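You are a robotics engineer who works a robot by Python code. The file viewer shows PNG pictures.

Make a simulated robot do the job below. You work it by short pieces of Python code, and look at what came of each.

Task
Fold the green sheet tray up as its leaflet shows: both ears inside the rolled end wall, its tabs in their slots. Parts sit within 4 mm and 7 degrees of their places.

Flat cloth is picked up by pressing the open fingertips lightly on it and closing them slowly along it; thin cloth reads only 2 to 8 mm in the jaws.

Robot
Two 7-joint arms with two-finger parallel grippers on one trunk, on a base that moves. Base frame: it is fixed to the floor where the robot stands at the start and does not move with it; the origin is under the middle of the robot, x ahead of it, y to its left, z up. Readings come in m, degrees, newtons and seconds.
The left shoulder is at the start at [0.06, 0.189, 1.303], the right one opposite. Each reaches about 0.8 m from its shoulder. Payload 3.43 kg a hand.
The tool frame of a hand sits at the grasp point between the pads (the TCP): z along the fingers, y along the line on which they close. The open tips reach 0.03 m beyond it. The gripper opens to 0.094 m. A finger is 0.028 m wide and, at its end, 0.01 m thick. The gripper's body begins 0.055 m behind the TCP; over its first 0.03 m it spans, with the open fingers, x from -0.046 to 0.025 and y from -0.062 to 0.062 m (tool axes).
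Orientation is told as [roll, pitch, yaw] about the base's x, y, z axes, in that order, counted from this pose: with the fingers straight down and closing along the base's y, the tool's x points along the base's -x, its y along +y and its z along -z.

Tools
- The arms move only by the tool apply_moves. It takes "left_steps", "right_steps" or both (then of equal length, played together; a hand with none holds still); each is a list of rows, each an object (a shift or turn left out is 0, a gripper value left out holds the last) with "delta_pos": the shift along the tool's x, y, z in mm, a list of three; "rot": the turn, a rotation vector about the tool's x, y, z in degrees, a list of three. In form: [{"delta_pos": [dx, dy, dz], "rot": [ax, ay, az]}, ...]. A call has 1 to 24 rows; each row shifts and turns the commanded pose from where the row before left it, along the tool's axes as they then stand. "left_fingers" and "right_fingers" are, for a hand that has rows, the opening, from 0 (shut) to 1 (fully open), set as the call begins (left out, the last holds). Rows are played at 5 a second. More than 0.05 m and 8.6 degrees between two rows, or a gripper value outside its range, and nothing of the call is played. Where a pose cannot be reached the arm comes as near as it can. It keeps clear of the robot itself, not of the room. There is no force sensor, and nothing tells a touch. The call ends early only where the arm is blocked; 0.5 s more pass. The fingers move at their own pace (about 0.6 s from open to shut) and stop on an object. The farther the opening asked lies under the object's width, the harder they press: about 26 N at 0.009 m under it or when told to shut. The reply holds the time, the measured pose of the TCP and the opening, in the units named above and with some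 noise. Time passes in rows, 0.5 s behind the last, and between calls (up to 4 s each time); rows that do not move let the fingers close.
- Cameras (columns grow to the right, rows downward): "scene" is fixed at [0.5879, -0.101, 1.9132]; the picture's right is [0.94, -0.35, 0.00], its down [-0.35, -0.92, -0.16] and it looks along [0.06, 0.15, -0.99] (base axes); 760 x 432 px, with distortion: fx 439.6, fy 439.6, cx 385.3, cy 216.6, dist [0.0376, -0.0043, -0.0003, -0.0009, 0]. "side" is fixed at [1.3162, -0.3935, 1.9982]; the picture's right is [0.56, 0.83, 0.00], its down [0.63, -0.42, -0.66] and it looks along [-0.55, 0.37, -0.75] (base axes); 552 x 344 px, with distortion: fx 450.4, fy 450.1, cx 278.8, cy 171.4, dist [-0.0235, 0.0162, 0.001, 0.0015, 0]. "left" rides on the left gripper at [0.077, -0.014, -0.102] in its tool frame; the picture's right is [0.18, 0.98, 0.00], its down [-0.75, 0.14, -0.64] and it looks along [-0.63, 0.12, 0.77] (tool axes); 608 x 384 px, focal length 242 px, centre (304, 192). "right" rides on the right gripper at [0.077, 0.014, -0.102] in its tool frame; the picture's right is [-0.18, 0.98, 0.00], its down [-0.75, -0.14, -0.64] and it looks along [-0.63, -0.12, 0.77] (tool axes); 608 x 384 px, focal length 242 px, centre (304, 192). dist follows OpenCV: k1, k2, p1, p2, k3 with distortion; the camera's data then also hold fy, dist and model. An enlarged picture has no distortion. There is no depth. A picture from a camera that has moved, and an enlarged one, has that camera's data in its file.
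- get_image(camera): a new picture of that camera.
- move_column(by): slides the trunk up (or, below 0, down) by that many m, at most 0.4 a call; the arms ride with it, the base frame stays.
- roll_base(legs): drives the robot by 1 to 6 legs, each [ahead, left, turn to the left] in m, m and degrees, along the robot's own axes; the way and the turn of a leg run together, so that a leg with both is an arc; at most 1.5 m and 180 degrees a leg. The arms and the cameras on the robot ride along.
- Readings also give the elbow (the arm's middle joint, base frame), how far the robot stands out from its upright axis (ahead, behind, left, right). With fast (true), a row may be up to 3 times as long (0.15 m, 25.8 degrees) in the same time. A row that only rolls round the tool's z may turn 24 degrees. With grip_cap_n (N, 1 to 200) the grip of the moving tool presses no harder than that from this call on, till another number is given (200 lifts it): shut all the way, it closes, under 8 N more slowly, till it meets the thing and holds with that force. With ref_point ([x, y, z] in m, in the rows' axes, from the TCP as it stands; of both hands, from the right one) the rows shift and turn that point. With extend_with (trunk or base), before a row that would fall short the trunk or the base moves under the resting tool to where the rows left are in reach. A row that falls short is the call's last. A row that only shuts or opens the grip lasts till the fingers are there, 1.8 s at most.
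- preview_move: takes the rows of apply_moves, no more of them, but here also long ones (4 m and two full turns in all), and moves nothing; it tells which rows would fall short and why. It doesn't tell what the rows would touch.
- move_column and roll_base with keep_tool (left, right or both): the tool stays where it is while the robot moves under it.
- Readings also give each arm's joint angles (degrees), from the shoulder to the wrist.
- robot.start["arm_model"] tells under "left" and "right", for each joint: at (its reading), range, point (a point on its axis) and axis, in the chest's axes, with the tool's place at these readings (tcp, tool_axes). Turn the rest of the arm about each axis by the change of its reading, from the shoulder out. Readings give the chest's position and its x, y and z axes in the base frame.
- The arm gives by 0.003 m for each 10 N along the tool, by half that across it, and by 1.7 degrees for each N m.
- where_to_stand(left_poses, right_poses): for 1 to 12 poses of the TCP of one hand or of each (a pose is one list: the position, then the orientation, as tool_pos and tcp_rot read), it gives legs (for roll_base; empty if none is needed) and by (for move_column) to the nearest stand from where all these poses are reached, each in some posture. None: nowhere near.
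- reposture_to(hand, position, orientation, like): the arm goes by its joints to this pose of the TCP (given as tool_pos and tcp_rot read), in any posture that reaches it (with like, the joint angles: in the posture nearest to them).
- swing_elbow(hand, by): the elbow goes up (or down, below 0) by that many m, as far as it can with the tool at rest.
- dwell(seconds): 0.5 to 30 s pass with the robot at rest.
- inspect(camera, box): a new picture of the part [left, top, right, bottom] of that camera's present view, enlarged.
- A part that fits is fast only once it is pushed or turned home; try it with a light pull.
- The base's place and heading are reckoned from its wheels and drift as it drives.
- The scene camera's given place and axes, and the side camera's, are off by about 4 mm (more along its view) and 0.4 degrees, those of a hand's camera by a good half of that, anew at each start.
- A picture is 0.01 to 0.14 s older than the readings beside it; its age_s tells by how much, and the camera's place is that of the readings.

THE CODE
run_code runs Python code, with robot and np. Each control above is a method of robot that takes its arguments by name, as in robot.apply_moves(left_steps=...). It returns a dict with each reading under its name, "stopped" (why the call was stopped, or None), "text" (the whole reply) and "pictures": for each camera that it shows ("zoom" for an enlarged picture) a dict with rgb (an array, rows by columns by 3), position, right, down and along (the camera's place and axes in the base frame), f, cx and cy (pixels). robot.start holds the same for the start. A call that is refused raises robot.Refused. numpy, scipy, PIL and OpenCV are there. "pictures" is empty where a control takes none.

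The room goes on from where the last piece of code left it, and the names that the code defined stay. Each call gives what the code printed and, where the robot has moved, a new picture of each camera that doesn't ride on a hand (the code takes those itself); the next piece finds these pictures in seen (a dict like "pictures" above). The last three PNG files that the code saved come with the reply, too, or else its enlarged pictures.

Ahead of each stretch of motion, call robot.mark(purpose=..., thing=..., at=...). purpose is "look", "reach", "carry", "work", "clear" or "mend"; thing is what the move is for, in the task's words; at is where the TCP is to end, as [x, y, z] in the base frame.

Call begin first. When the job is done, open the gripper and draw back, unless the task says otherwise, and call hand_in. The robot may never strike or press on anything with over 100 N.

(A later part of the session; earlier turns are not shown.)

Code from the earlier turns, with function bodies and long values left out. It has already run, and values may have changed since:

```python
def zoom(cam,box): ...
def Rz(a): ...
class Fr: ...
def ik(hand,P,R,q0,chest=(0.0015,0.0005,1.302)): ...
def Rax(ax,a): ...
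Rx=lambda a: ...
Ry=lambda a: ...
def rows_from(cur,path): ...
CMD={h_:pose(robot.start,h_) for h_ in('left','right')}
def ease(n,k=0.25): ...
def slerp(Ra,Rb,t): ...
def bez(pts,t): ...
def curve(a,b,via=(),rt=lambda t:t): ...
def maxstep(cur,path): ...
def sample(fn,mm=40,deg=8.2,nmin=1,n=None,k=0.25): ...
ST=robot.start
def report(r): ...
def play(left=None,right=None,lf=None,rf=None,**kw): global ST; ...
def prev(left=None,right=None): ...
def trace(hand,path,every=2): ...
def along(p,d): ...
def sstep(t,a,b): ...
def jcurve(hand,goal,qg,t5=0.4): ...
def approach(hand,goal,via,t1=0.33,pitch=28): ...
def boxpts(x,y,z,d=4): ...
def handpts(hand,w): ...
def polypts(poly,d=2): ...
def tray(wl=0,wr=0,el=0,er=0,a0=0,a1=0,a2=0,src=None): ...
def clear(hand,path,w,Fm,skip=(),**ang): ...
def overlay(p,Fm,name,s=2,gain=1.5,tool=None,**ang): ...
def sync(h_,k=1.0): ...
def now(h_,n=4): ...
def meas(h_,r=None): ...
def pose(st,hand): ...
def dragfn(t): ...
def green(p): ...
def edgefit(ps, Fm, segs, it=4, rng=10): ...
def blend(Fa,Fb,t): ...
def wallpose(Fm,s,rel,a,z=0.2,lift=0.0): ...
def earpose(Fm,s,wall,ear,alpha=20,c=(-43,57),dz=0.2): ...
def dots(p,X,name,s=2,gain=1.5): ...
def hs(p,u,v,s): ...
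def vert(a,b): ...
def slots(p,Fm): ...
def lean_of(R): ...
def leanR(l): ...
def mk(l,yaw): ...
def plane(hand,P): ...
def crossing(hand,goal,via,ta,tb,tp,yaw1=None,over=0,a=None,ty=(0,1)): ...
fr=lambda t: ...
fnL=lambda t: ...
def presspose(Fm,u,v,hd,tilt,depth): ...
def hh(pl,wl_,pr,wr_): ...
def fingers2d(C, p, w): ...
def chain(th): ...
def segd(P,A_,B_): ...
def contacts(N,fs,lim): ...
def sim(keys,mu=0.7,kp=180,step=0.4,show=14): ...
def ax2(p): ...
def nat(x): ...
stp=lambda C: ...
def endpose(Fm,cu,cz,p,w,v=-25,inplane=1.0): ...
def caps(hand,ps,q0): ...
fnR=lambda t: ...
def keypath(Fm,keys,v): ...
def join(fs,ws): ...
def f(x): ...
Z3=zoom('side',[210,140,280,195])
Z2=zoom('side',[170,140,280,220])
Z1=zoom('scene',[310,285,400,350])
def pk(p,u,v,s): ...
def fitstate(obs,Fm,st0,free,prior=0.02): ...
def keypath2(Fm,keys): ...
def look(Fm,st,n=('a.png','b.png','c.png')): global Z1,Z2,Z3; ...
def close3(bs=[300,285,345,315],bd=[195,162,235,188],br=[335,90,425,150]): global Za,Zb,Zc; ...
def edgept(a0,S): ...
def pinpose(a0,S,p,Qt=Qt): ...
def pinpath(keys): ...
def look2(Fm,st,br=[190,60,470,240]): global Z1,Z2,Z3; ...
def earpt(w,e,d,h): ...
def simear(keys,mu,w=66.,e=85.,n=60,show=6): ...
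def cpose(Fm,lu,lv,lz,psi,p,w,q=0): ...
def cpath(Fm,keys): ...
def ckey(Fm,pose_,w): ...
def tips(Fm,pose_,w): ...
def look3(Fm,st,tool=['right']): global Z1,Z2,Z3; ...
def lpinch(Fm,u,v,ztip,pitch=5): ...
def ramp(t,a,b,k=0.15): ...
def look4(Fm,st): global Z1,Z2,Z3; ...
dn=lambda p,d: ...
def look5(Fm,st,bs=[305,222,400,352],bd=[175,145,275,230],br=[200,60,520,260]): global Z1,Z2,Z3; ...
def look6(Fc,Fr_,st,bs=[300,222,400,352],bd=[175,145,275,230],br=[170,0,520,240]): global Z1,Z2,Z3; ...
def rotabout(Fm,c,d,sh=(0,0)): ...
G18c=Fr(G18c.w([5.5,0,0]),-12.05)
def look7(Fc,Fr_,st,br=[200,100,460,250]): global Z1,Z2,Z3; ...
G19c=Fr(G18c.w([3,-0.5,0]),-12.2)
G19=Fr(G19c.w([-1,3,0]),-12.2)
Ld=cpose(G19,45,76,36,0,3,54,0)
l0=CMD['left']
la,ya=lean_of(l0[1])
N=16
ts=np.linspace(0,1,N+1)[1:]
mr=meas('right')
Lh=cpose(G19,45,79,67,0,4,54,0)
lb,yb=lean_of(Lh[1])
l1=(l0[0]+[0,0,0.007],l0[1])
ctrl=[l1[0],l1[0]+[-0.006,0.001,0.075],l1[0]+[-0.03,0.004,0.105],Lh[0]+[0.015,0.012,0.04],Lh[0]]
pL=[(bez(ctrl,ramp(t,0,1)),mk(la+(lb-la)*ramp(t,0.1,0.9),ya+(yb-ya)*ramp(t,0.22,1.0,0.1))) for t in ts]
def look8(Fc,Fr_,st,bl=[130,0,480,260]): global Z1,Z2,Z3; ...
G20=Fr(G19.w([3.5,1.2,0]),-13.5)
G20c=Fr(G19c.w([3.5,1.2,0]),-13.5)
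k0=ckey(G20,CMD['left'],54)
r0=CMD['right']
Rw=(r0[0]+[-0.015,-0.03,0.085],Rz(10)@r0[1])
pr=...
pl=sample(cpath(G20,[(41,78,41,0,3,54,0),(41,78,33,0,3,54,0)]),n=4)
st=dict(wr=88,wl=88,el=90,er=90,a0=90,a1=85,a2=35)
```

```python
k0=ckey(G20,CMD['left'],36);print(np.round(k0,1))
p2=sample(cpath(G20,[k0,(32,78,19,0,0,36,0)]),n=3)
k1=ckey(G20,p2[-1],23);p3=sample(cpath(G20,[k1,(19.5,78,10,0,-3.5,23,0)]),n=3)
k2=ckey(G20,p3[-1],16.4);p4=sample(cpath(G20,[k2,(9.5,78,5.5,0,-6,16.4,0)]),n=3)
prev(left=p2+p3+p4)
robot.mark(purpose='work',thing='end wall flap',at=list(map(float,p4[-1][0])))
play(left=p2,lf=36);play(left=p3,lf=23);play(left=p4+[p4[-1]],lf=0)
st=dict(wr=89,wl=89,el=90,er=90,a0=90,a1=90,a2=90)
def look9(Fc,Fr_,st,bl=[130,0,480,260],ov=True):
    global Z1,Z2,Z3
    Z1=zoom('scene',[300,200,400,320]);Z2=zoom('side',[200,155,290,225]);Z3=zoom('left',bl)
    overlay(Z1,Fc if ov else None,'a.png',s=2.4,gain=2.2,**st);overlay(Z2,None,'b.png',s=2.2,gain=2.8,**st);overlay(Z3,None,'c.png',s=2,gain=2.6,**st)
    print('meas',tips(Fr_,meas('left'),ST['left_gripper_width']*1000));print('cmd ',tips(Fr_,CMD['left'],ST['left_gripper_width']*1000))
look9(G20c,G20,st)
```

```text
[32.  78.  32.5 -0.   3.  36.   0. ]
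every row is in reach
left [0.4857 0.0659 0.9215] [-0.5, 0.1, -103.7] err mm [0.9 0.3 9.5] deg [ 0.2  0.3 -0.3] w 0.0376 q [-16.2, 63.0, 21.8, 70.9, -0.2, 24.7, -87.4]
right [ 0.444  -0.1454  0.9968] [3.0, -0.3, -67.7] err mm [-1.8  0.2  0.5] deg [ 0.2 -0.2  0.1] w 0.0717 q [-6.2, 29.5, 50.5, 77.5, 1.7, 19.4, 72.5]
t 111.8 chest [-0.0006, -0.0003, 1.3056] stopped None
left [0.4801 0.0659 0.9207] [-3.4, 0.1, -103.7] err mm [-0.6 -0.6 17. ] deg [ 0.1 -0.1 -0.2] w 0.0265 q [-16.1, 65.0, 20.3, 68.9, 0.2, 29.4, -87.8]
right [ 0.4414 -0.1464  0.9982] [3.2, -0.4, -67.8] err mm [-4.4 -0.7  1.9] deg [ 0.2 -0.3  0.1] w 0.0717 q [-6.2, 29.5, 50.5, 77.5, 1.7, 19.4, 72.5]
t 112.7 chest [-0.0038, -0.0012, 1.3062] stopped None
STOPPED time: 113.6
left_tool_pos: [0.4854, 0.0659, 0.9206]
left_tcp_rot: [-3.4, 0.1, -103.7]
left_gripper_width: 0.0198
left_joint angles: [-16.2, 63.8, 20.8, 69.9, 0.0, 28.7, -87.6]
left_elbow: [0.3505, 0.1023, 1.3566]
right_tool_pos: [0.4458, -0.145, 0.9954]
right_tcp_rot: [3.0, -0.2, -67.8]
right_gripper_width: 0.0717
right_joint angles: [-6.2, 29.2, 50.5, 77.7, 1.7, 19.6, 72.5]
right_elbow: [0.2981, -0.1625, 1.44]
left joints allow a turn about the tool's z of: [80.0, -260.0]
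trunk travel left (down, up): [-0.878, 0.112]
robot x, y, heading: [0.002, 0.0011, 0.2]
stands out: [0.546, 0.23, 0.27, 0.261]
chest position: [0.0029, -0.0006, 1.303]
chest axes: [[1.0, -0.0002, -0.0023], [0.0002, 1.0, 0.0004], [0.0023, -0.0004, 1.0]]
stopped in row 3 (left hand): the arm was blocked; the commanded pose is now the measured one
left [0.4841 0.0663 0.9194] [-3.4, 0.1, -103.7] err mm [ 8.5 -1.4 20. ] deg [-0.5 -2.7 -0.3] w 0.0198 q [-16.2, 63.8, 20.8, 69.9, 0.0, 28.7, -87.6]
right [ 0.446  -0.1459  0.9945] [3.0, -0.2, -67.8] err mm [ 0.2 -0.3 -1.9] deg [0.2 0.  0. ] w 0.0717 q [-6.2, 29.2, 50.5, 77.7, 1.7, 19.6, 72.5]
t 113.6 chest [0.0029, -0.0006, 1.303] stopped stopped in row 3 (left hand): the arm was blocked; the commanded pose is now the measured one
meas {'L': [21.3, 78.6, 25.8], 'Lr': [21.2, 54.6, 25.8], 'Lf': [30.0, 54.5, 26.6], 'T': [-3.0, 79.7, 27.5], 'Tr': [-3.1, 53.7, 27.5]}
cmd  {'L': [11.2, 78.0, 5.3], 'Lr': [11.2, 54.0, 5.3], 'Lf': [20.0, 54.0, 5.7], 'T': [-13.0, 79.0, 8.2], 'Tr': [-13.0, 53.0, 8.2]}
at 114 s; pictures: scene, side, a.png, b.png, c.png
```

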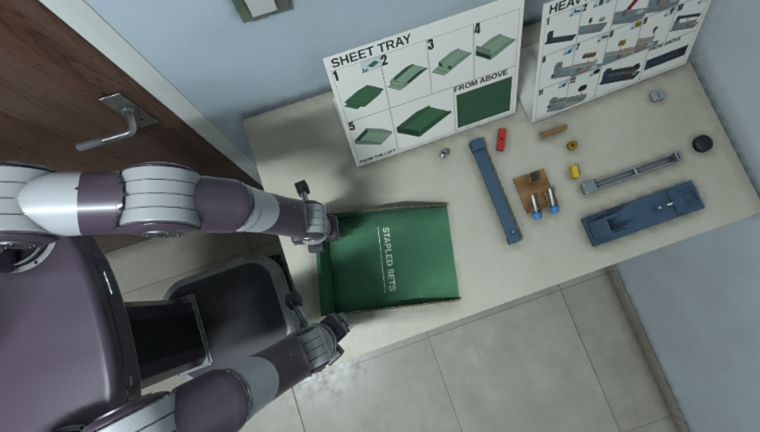

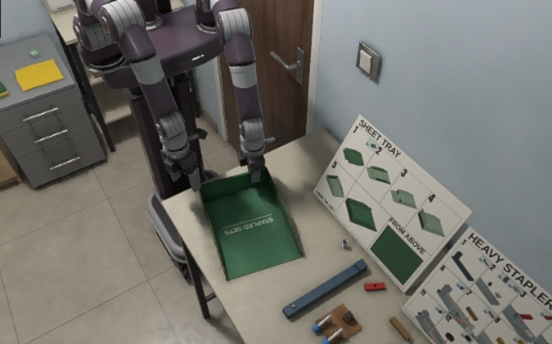

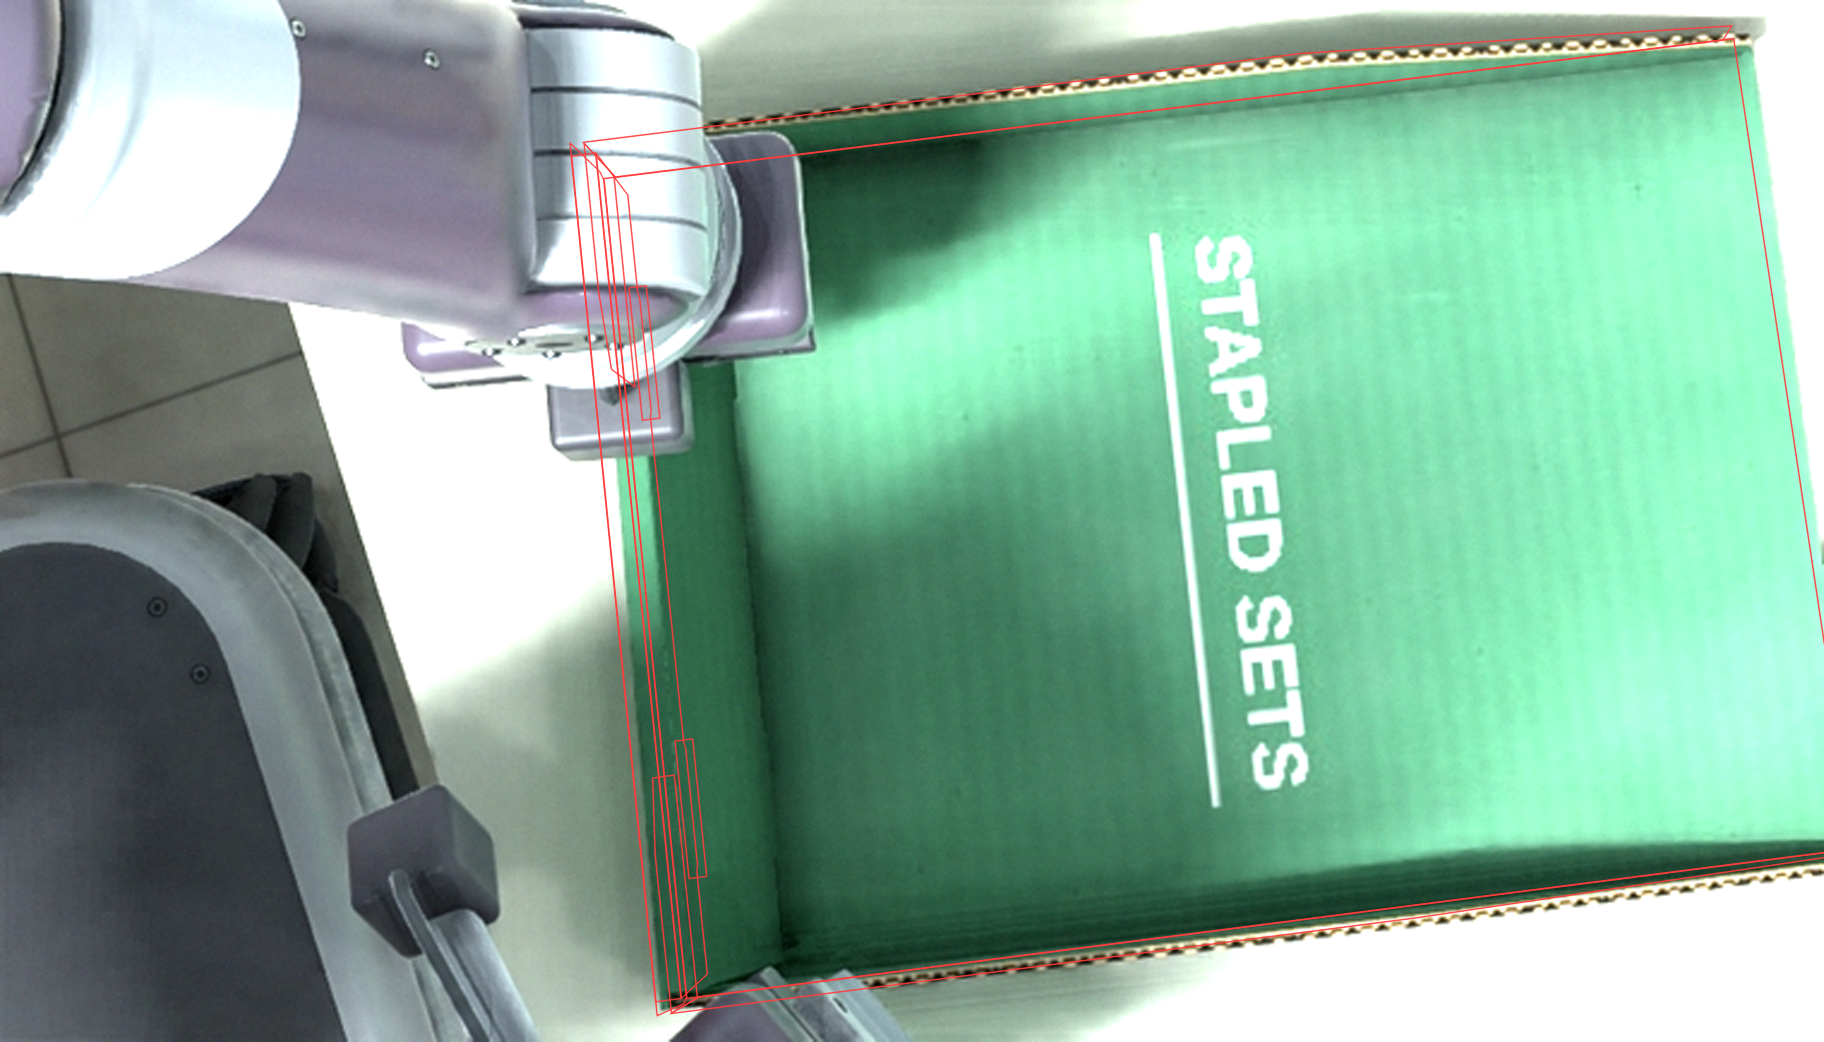

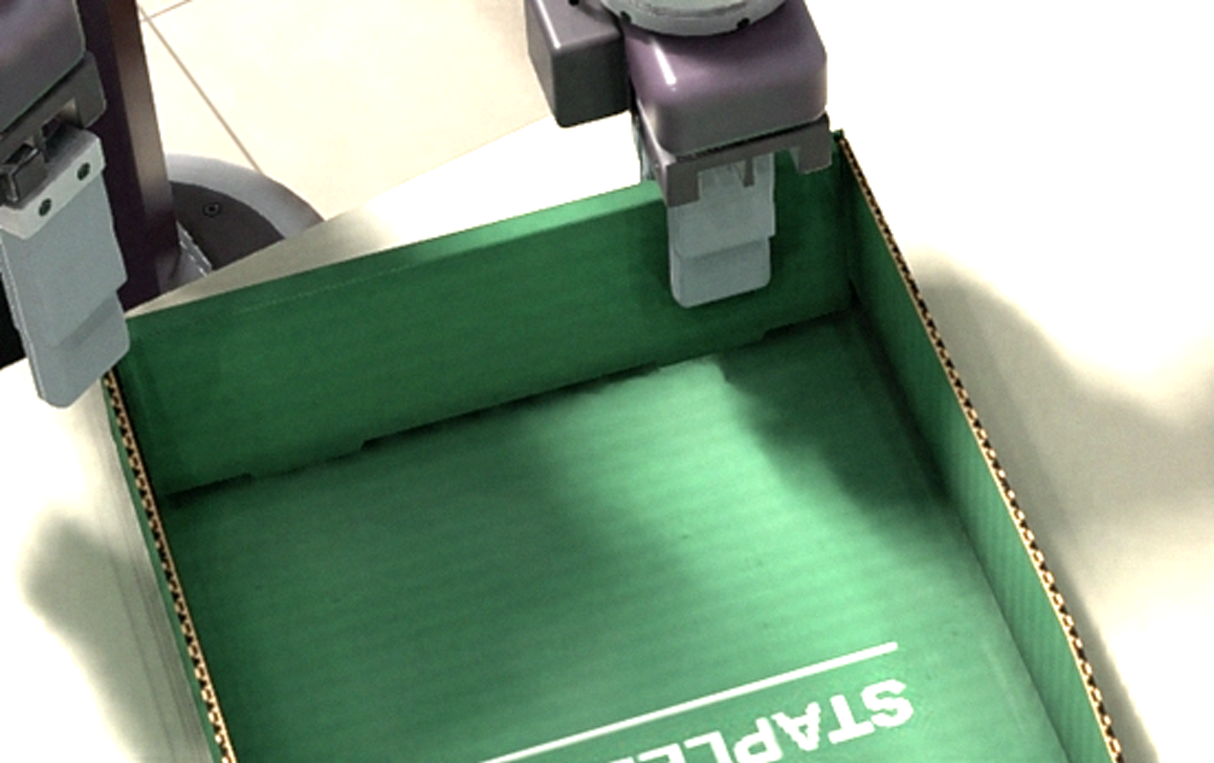

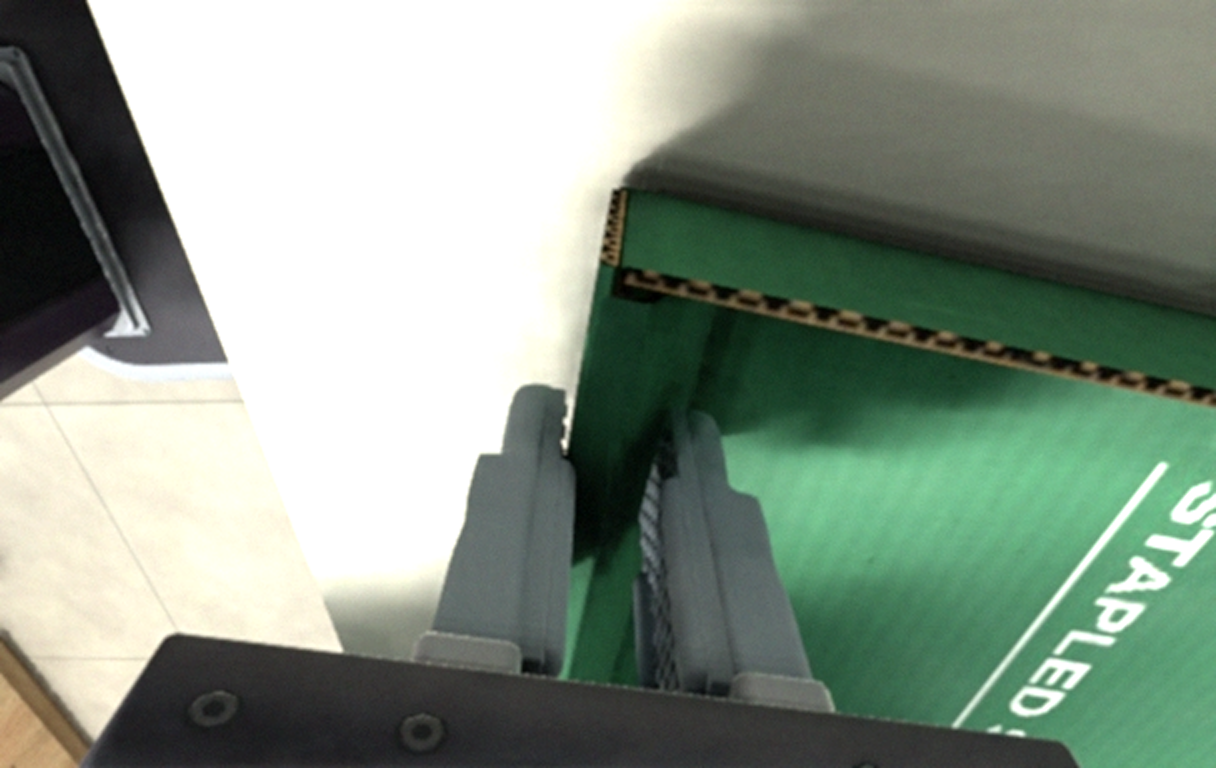

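```python
CMD['left']=meas('left')
G21=Fr(G20.w([2.6,-0.5,0]),-14.1);G21c=Fr(G20c.w([3.7,-0.8,0]),-14.1)
k0=ckey(G21,CMD['left'],25);print(np.round(k0,1))
pa=sample(cpath(G21,[k0,(23,k0[1],28.5,0,11,25,0)]),n=3,k=0.1)
pb=sample(cpath(G21,[(23,k0[1],28.5,0,11,25,0),(23,k0[1],17,0,10.5,25,0),(22,k0[1],9,0,4,25,0)]),n=4,k=0.15)
prev(left=pa+pb)
robot.mark(purpose='mend',thing='end wall flap',at=list(map(float,pb[-1][0])))
play(left=pa+pb,lf=25)
look9(G21c,G21,dict(st,a2=73),bl=[200,60,440,230])
```

```text
[20.5 79.3 25.7  0.3 -3.3 25.   0.1]
every row is in reach
left [0.4788 0.068  0.9002] [2.9, 0.0, -104.0] err mm [-2.9  1.  -0.7] deg [0.3 1.  0.1] w 0.0265 q [-16.3, 63.2, 24.5, 72.8, -0.5, 16.5, -87.2]
right [ 0.4452 -0.1447  0.9966] [3.1, -0.3, -67.8] err mm [-0.6  0.9  0.2] deg [ 0.1 -0.2  0.3] w 0.0717 q [-6.3, 29.1, 50.6, 77.8, 1.6, 19.3, 72.5]
t 115.5 chest [0.002, 0.0, 1.305] stopped None
meas {'L': [19.1, 79.6, 8.0], 'Lr': [19.2, 55.6, 8.0], 'Lf': [27.8, 55.6, 9.8], 'T': [-11.9, 80.5, 6.7], 'Tr': [-11.9, 54.5, 6.7]}
cmd  {'L': [22.7, 79.3, 9.1], 'Lr': [22.7, 55.3, 9.1], 'Lf': [31.3, 55.3, 11.0], 'T': [-8.3, 80.3, 7.2], 'Tr': [-8.3, 54.3, 7.2]}
at 115 s; pictures: scene, side, a.png, b.png, c.png
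```

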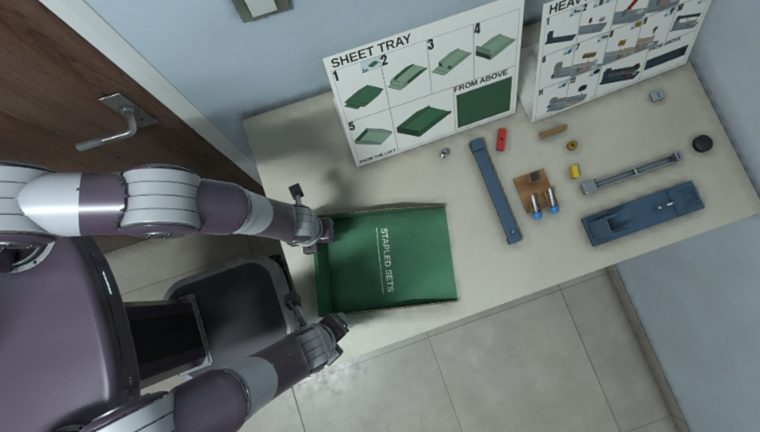

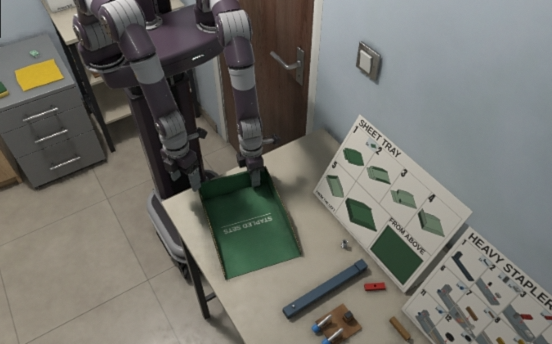

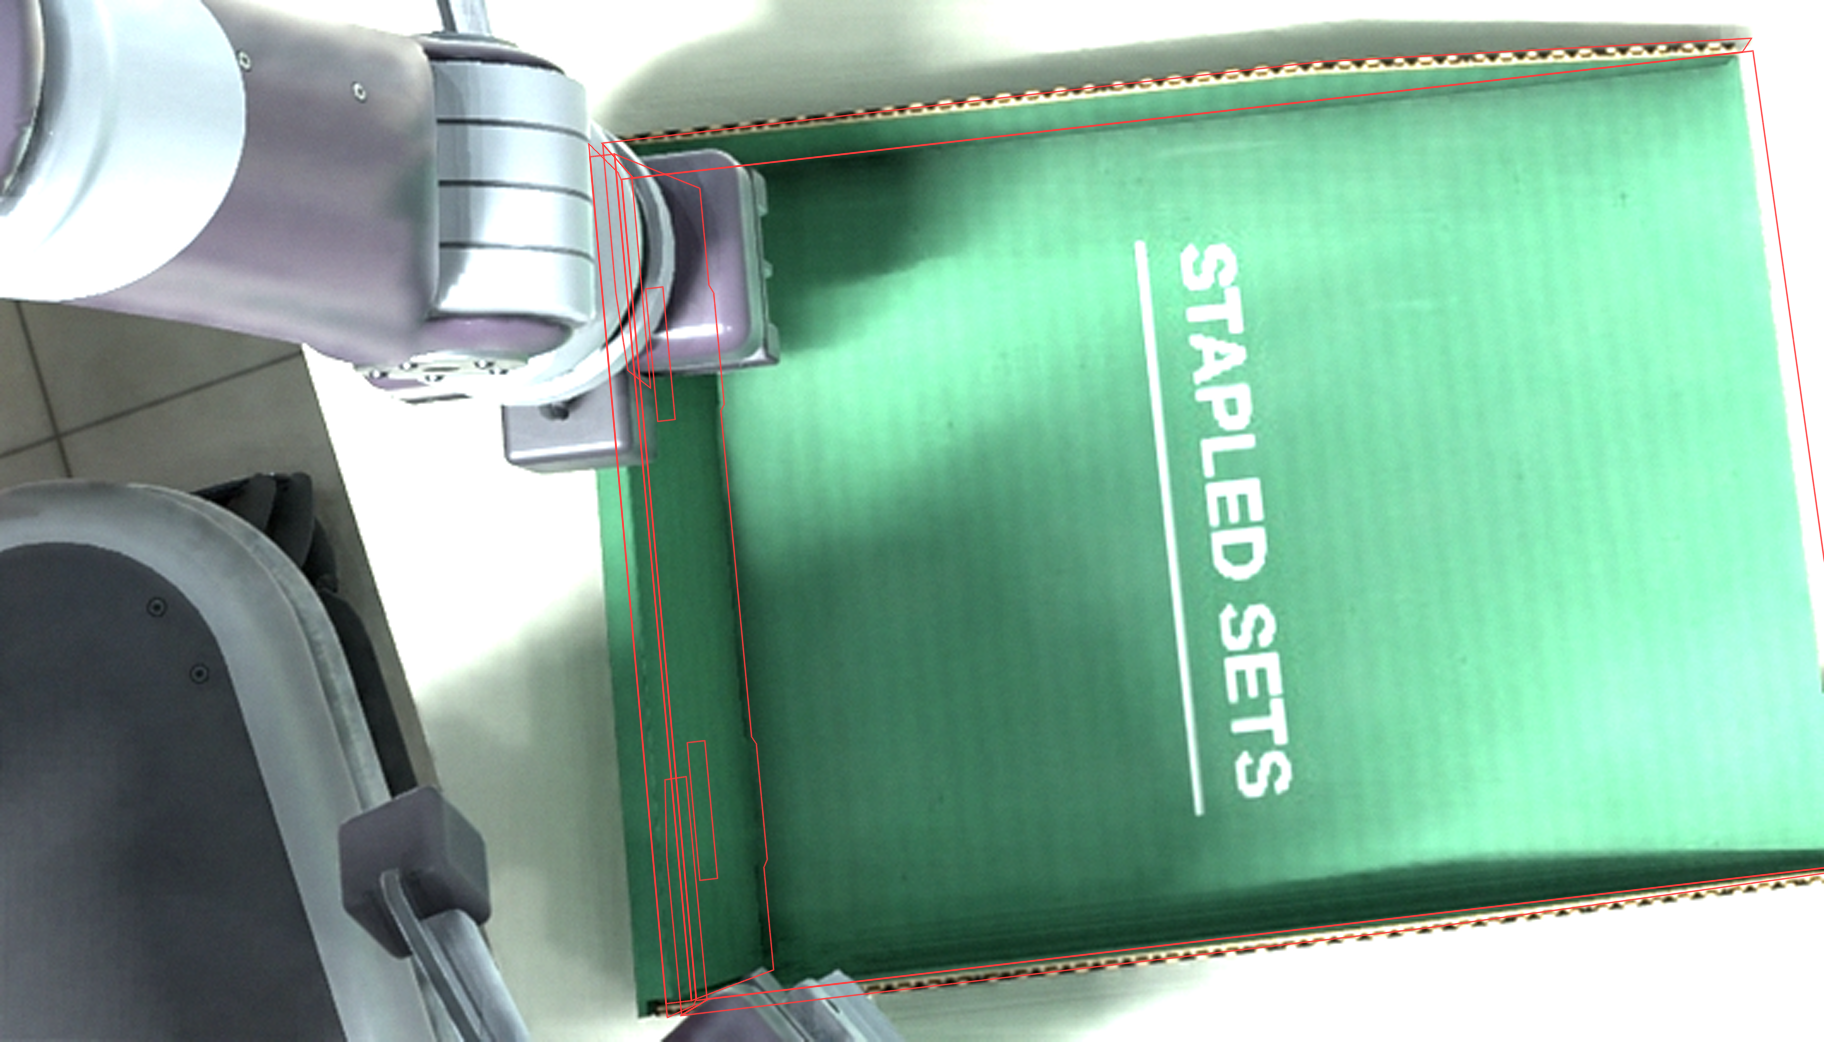

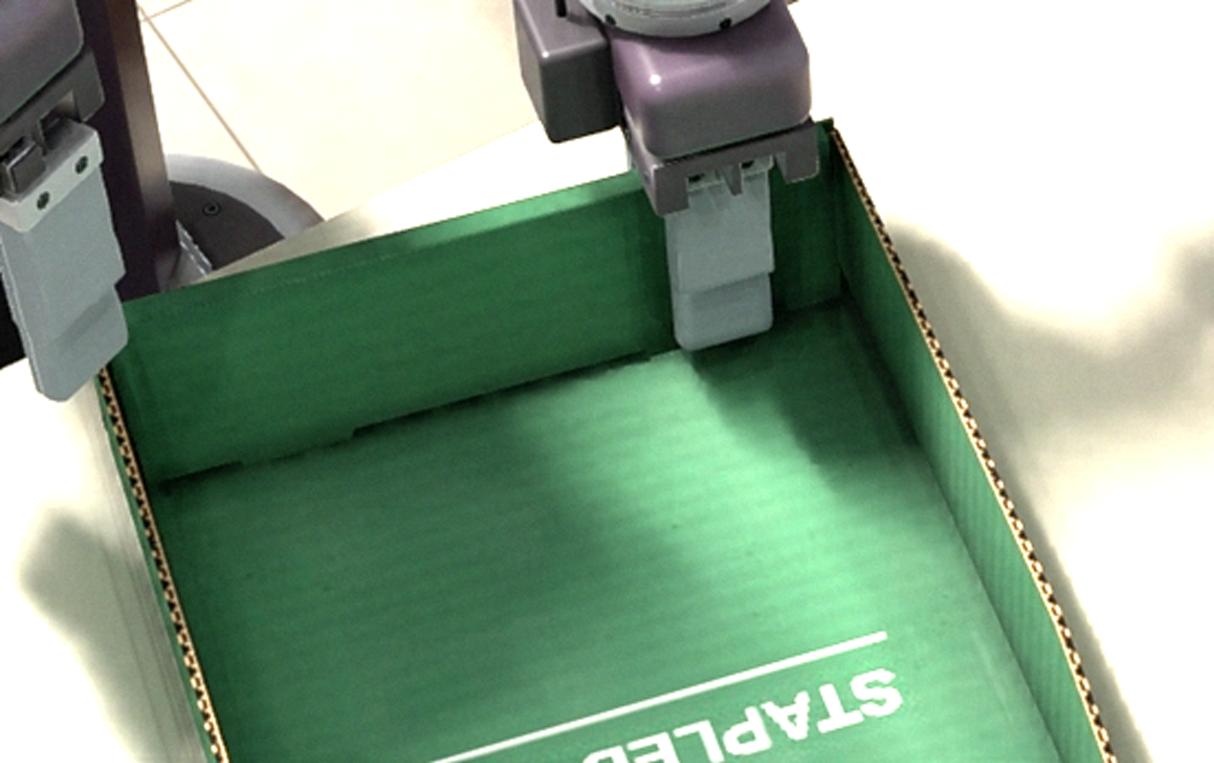

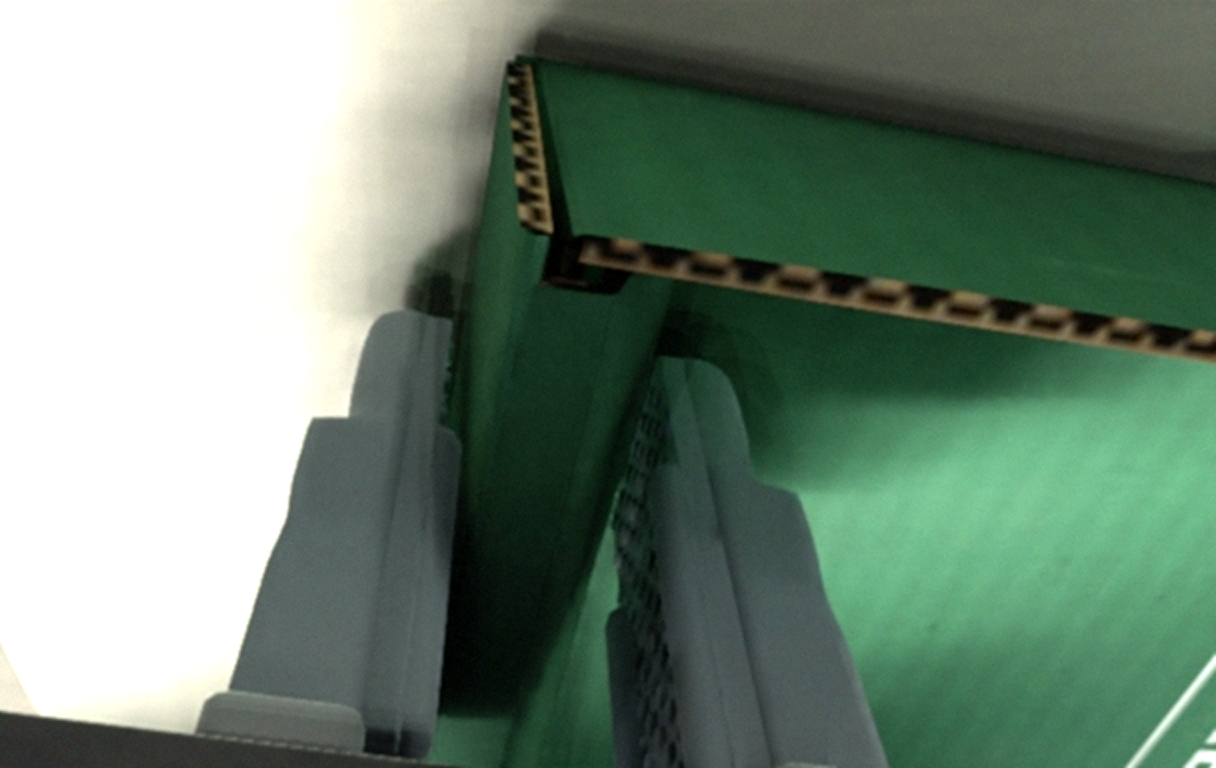

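```python
CMD['left']=meas('left')
G22=Fr(G21.w([-5.5,0,0]),-14.3);G22c=Fr(G21c.w([-4.3,-0.5,0]),-14.3)
k0=ckey(G22,CMD['left'],28);print(np.round(k0,1))
pa=sample(cpath(G22,[k0,(23,k0[1],6.5,0,-6,28,0)]),n=3,k=0.15)
k1=ckey(G22,pa[-1],16.4);pb=sample(cpath(G22,[k1,(10.5,k0[1],6.5,0,-6.5,16.4,0)]),n=3,k=0.15)
robot.mark(purpose='work',thing='tabs into their slots',at=list(map(float,pb[-1][0])))
play(left=pa,lf=28);play(left=pb+[pb[-1]]*2,lf=0)
look9(G22c,G22,st,bl=[200,60,440,230])
```

```text
[25.1 79.7  8.1  0.3  3.  28.   0. ]
left [0.4826 0.0671 0.9015] [-5.2, -0.1, -104.1] err mm [ 1.2 -0.4  0.5] deg [-0.3 -0.9  0.1] w 0.0311 q [-16.1, 68.6, 19.3, 66.2, 0.4, 30.9, -88.5]
right [ 0.4443 -0.145   0.9957] [3.1, -0.3, -67.8] err mm [-1.6  0.6 -0.7] deg [ 0.1 -0.1  0.2] w 0.0717 q [-6.3, 29.1, 50.7, 77.9, 1.6, 19.2, 72.5]
t 116.4 chest [0.0023, -0.0001, 1.305] stopped None
left [0.4788 0.0695 0.9029] [-5.4, 0.0, -104.1] err mm [3.5 0.5 2.4] deg [-0.3 -1.2  0.2] w 0.0144 q [-16.1, 67.9, 19.9, 67.1, 0.3, 30.3, -88.3]
right [ 0.4453 -0.1439  0.997 ] [3.1, -0.3, -67.8] err mm [-0.5  1.8  0.6] deg [ 0.2 -0.1  0.2] w 0.0717 q [-6.3, 29.2, 50.6, 77.8, 1.7, 19.3, 72.5]
t 118.2 chest [0.0024, 0.0008, 1.3058] stopped None
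meas {'L': [13.5, 81.0, 9.1], 'Lr': [13.6, 57.0, 9.1], 'Lf': [22.3, 57.0, 9.6], 'T': [-5.4, 82.0, 11.2], 'Tr': [-5.3, 56.0, 11.2]}
cmd  {'L': [9.5, 79.7, 6.6], 'Lr': [9.5, 55.7, 6.6], 'Lf': [18.3, 55.7, 6.9], 'T': [-9.3, 80.7, 9.1], 'Tr': [-9.3, 54.7, 9.1]}
at 118 s; pictures: scene, side, a.png, b.png, c.png
```

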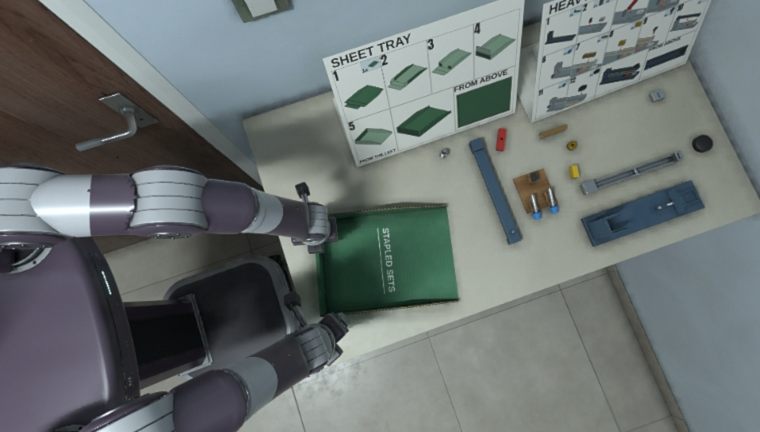

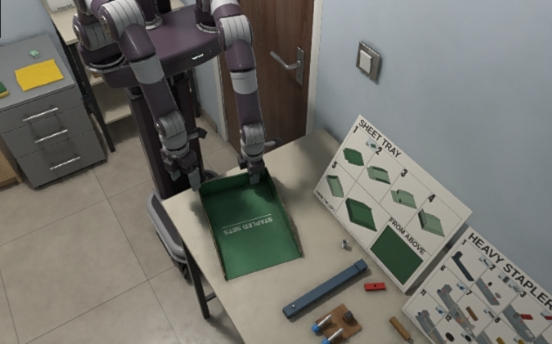

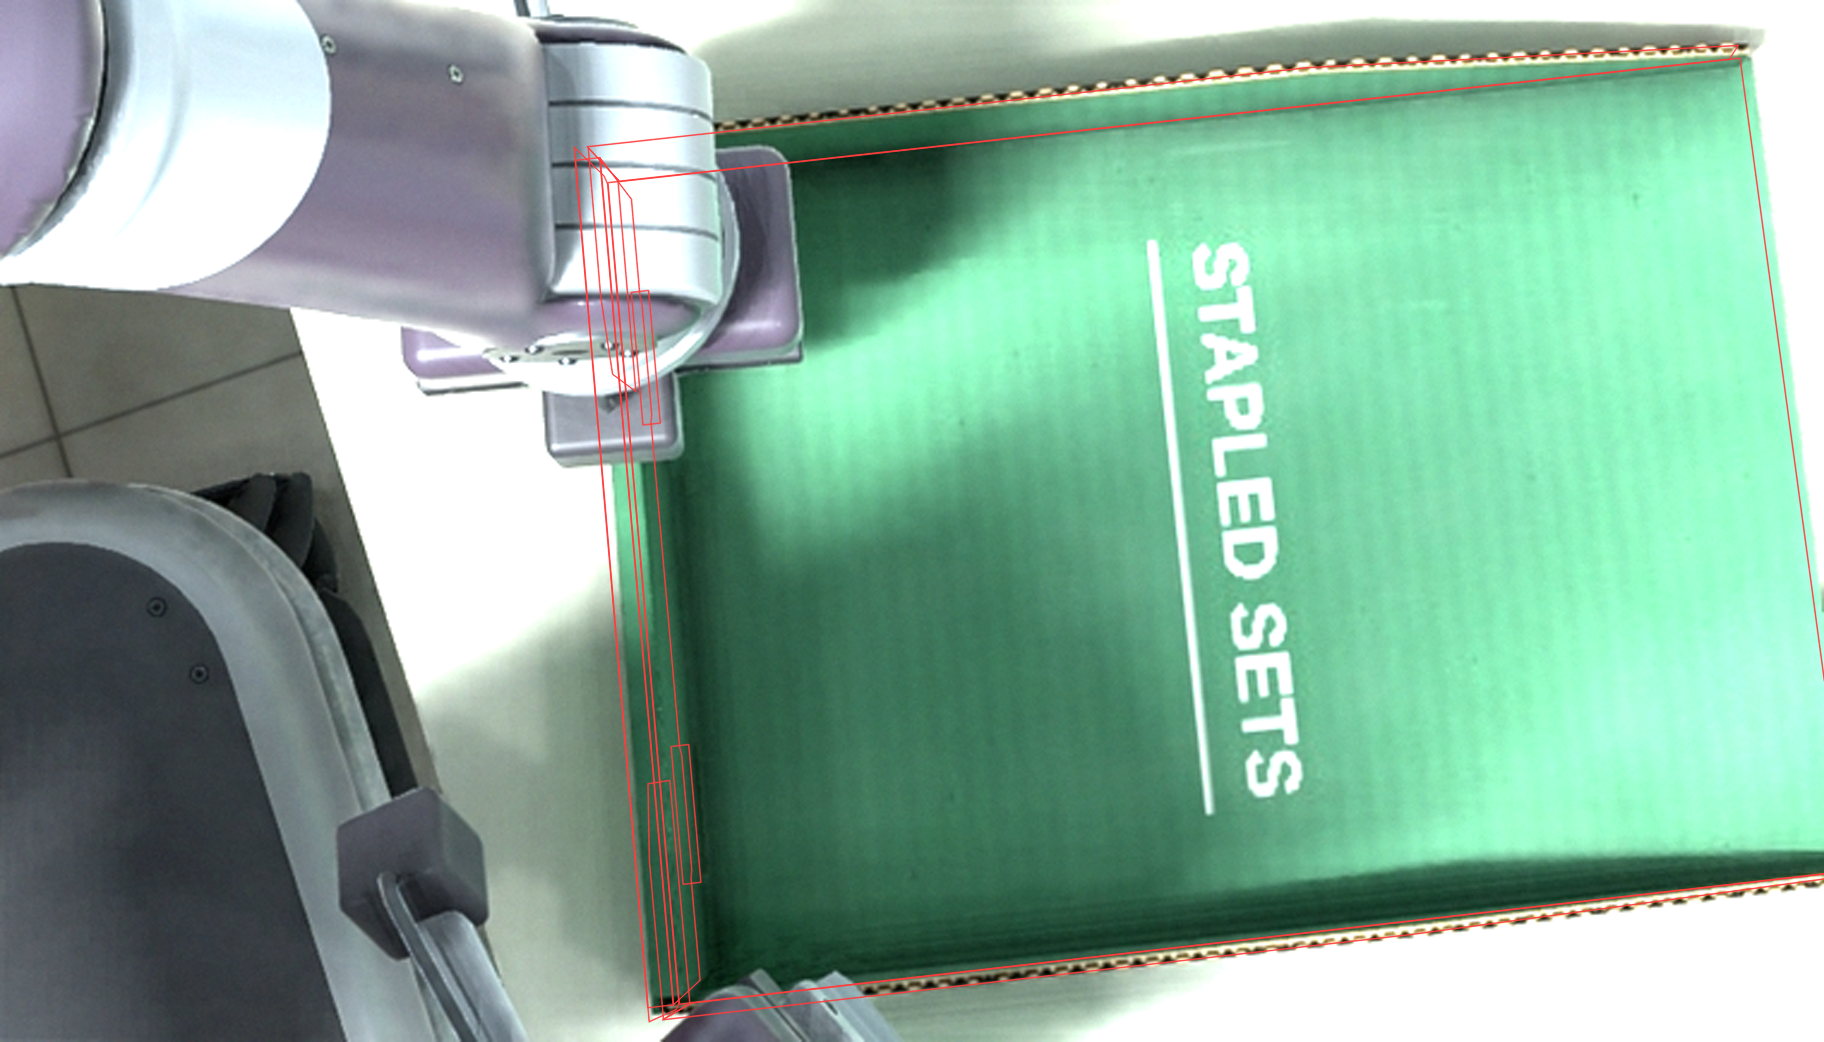

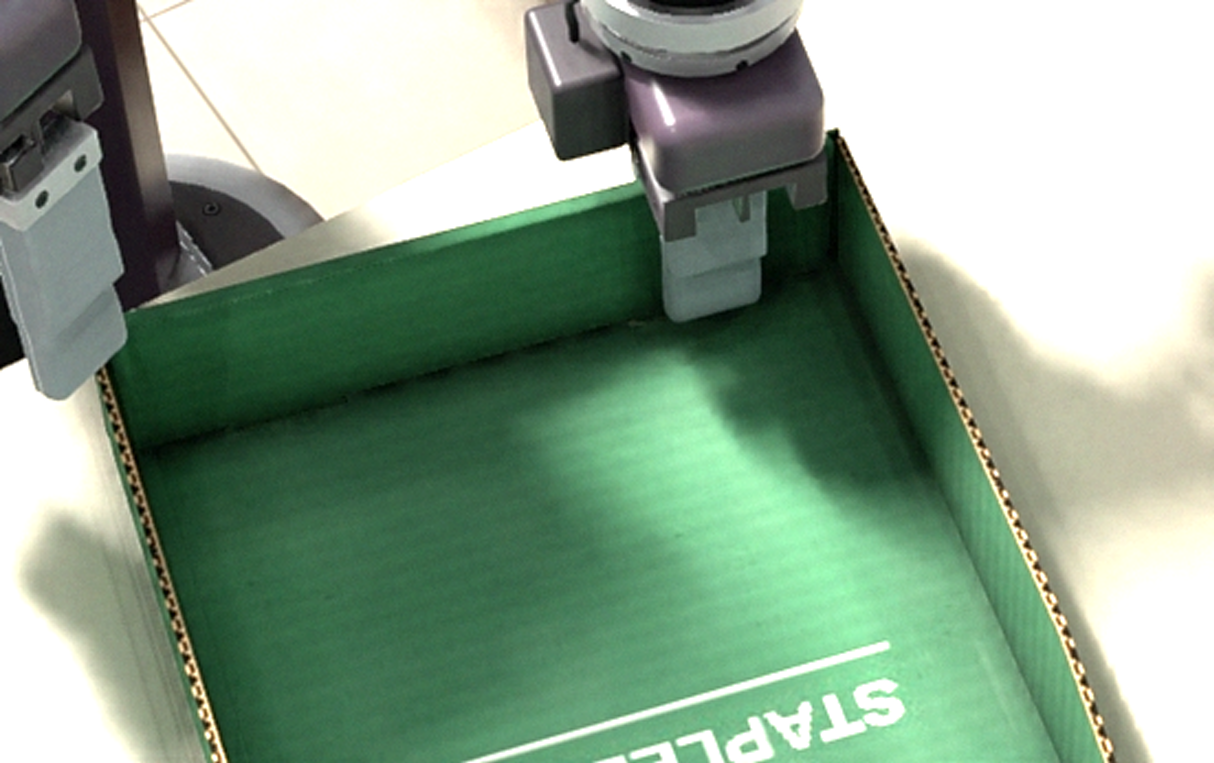

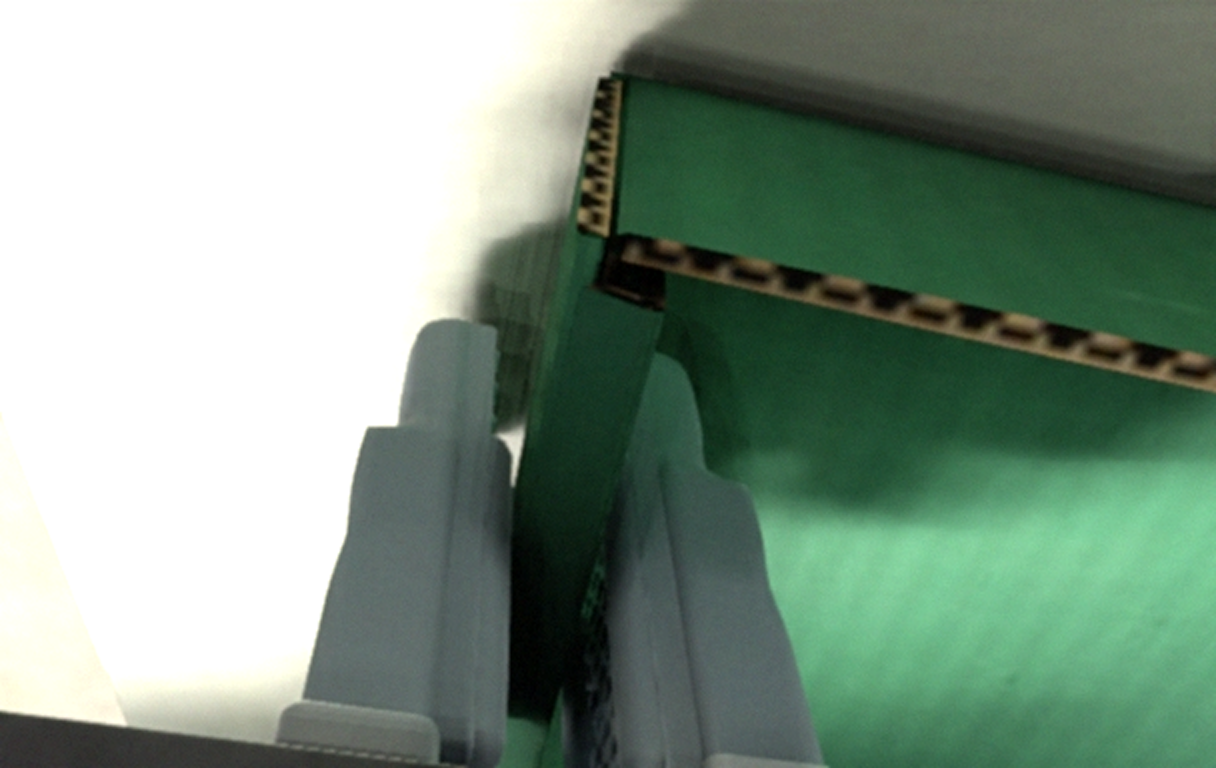

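```python
G23c=Fr(G22c.w([1.8,0.8,0]),-14.4)
def avgzoom(cam,box,n=4):
    Z=[zoom(cam,box) for _ in range(n)];z=dict(Z[0]);z['rgb']=np.mean([q['rgb'] for q in Z],0);return z
Za=avgzoom('side',[206,186,236,202]);overlay(Za,None,'a.png',s=2.2,gain=5.0)
Zb=avgzoom('scene',[308,272,342,316]);overlay(Zb,None,'b.png',s=2.2,gain=4.0)
Zc=avgzoom('right',[300,30,520,200]);overlay(Zc,None,'c.png',s=2,gain=3.0)
```

```text
at 118 s; pictures: a.png, b.png, c.png
```

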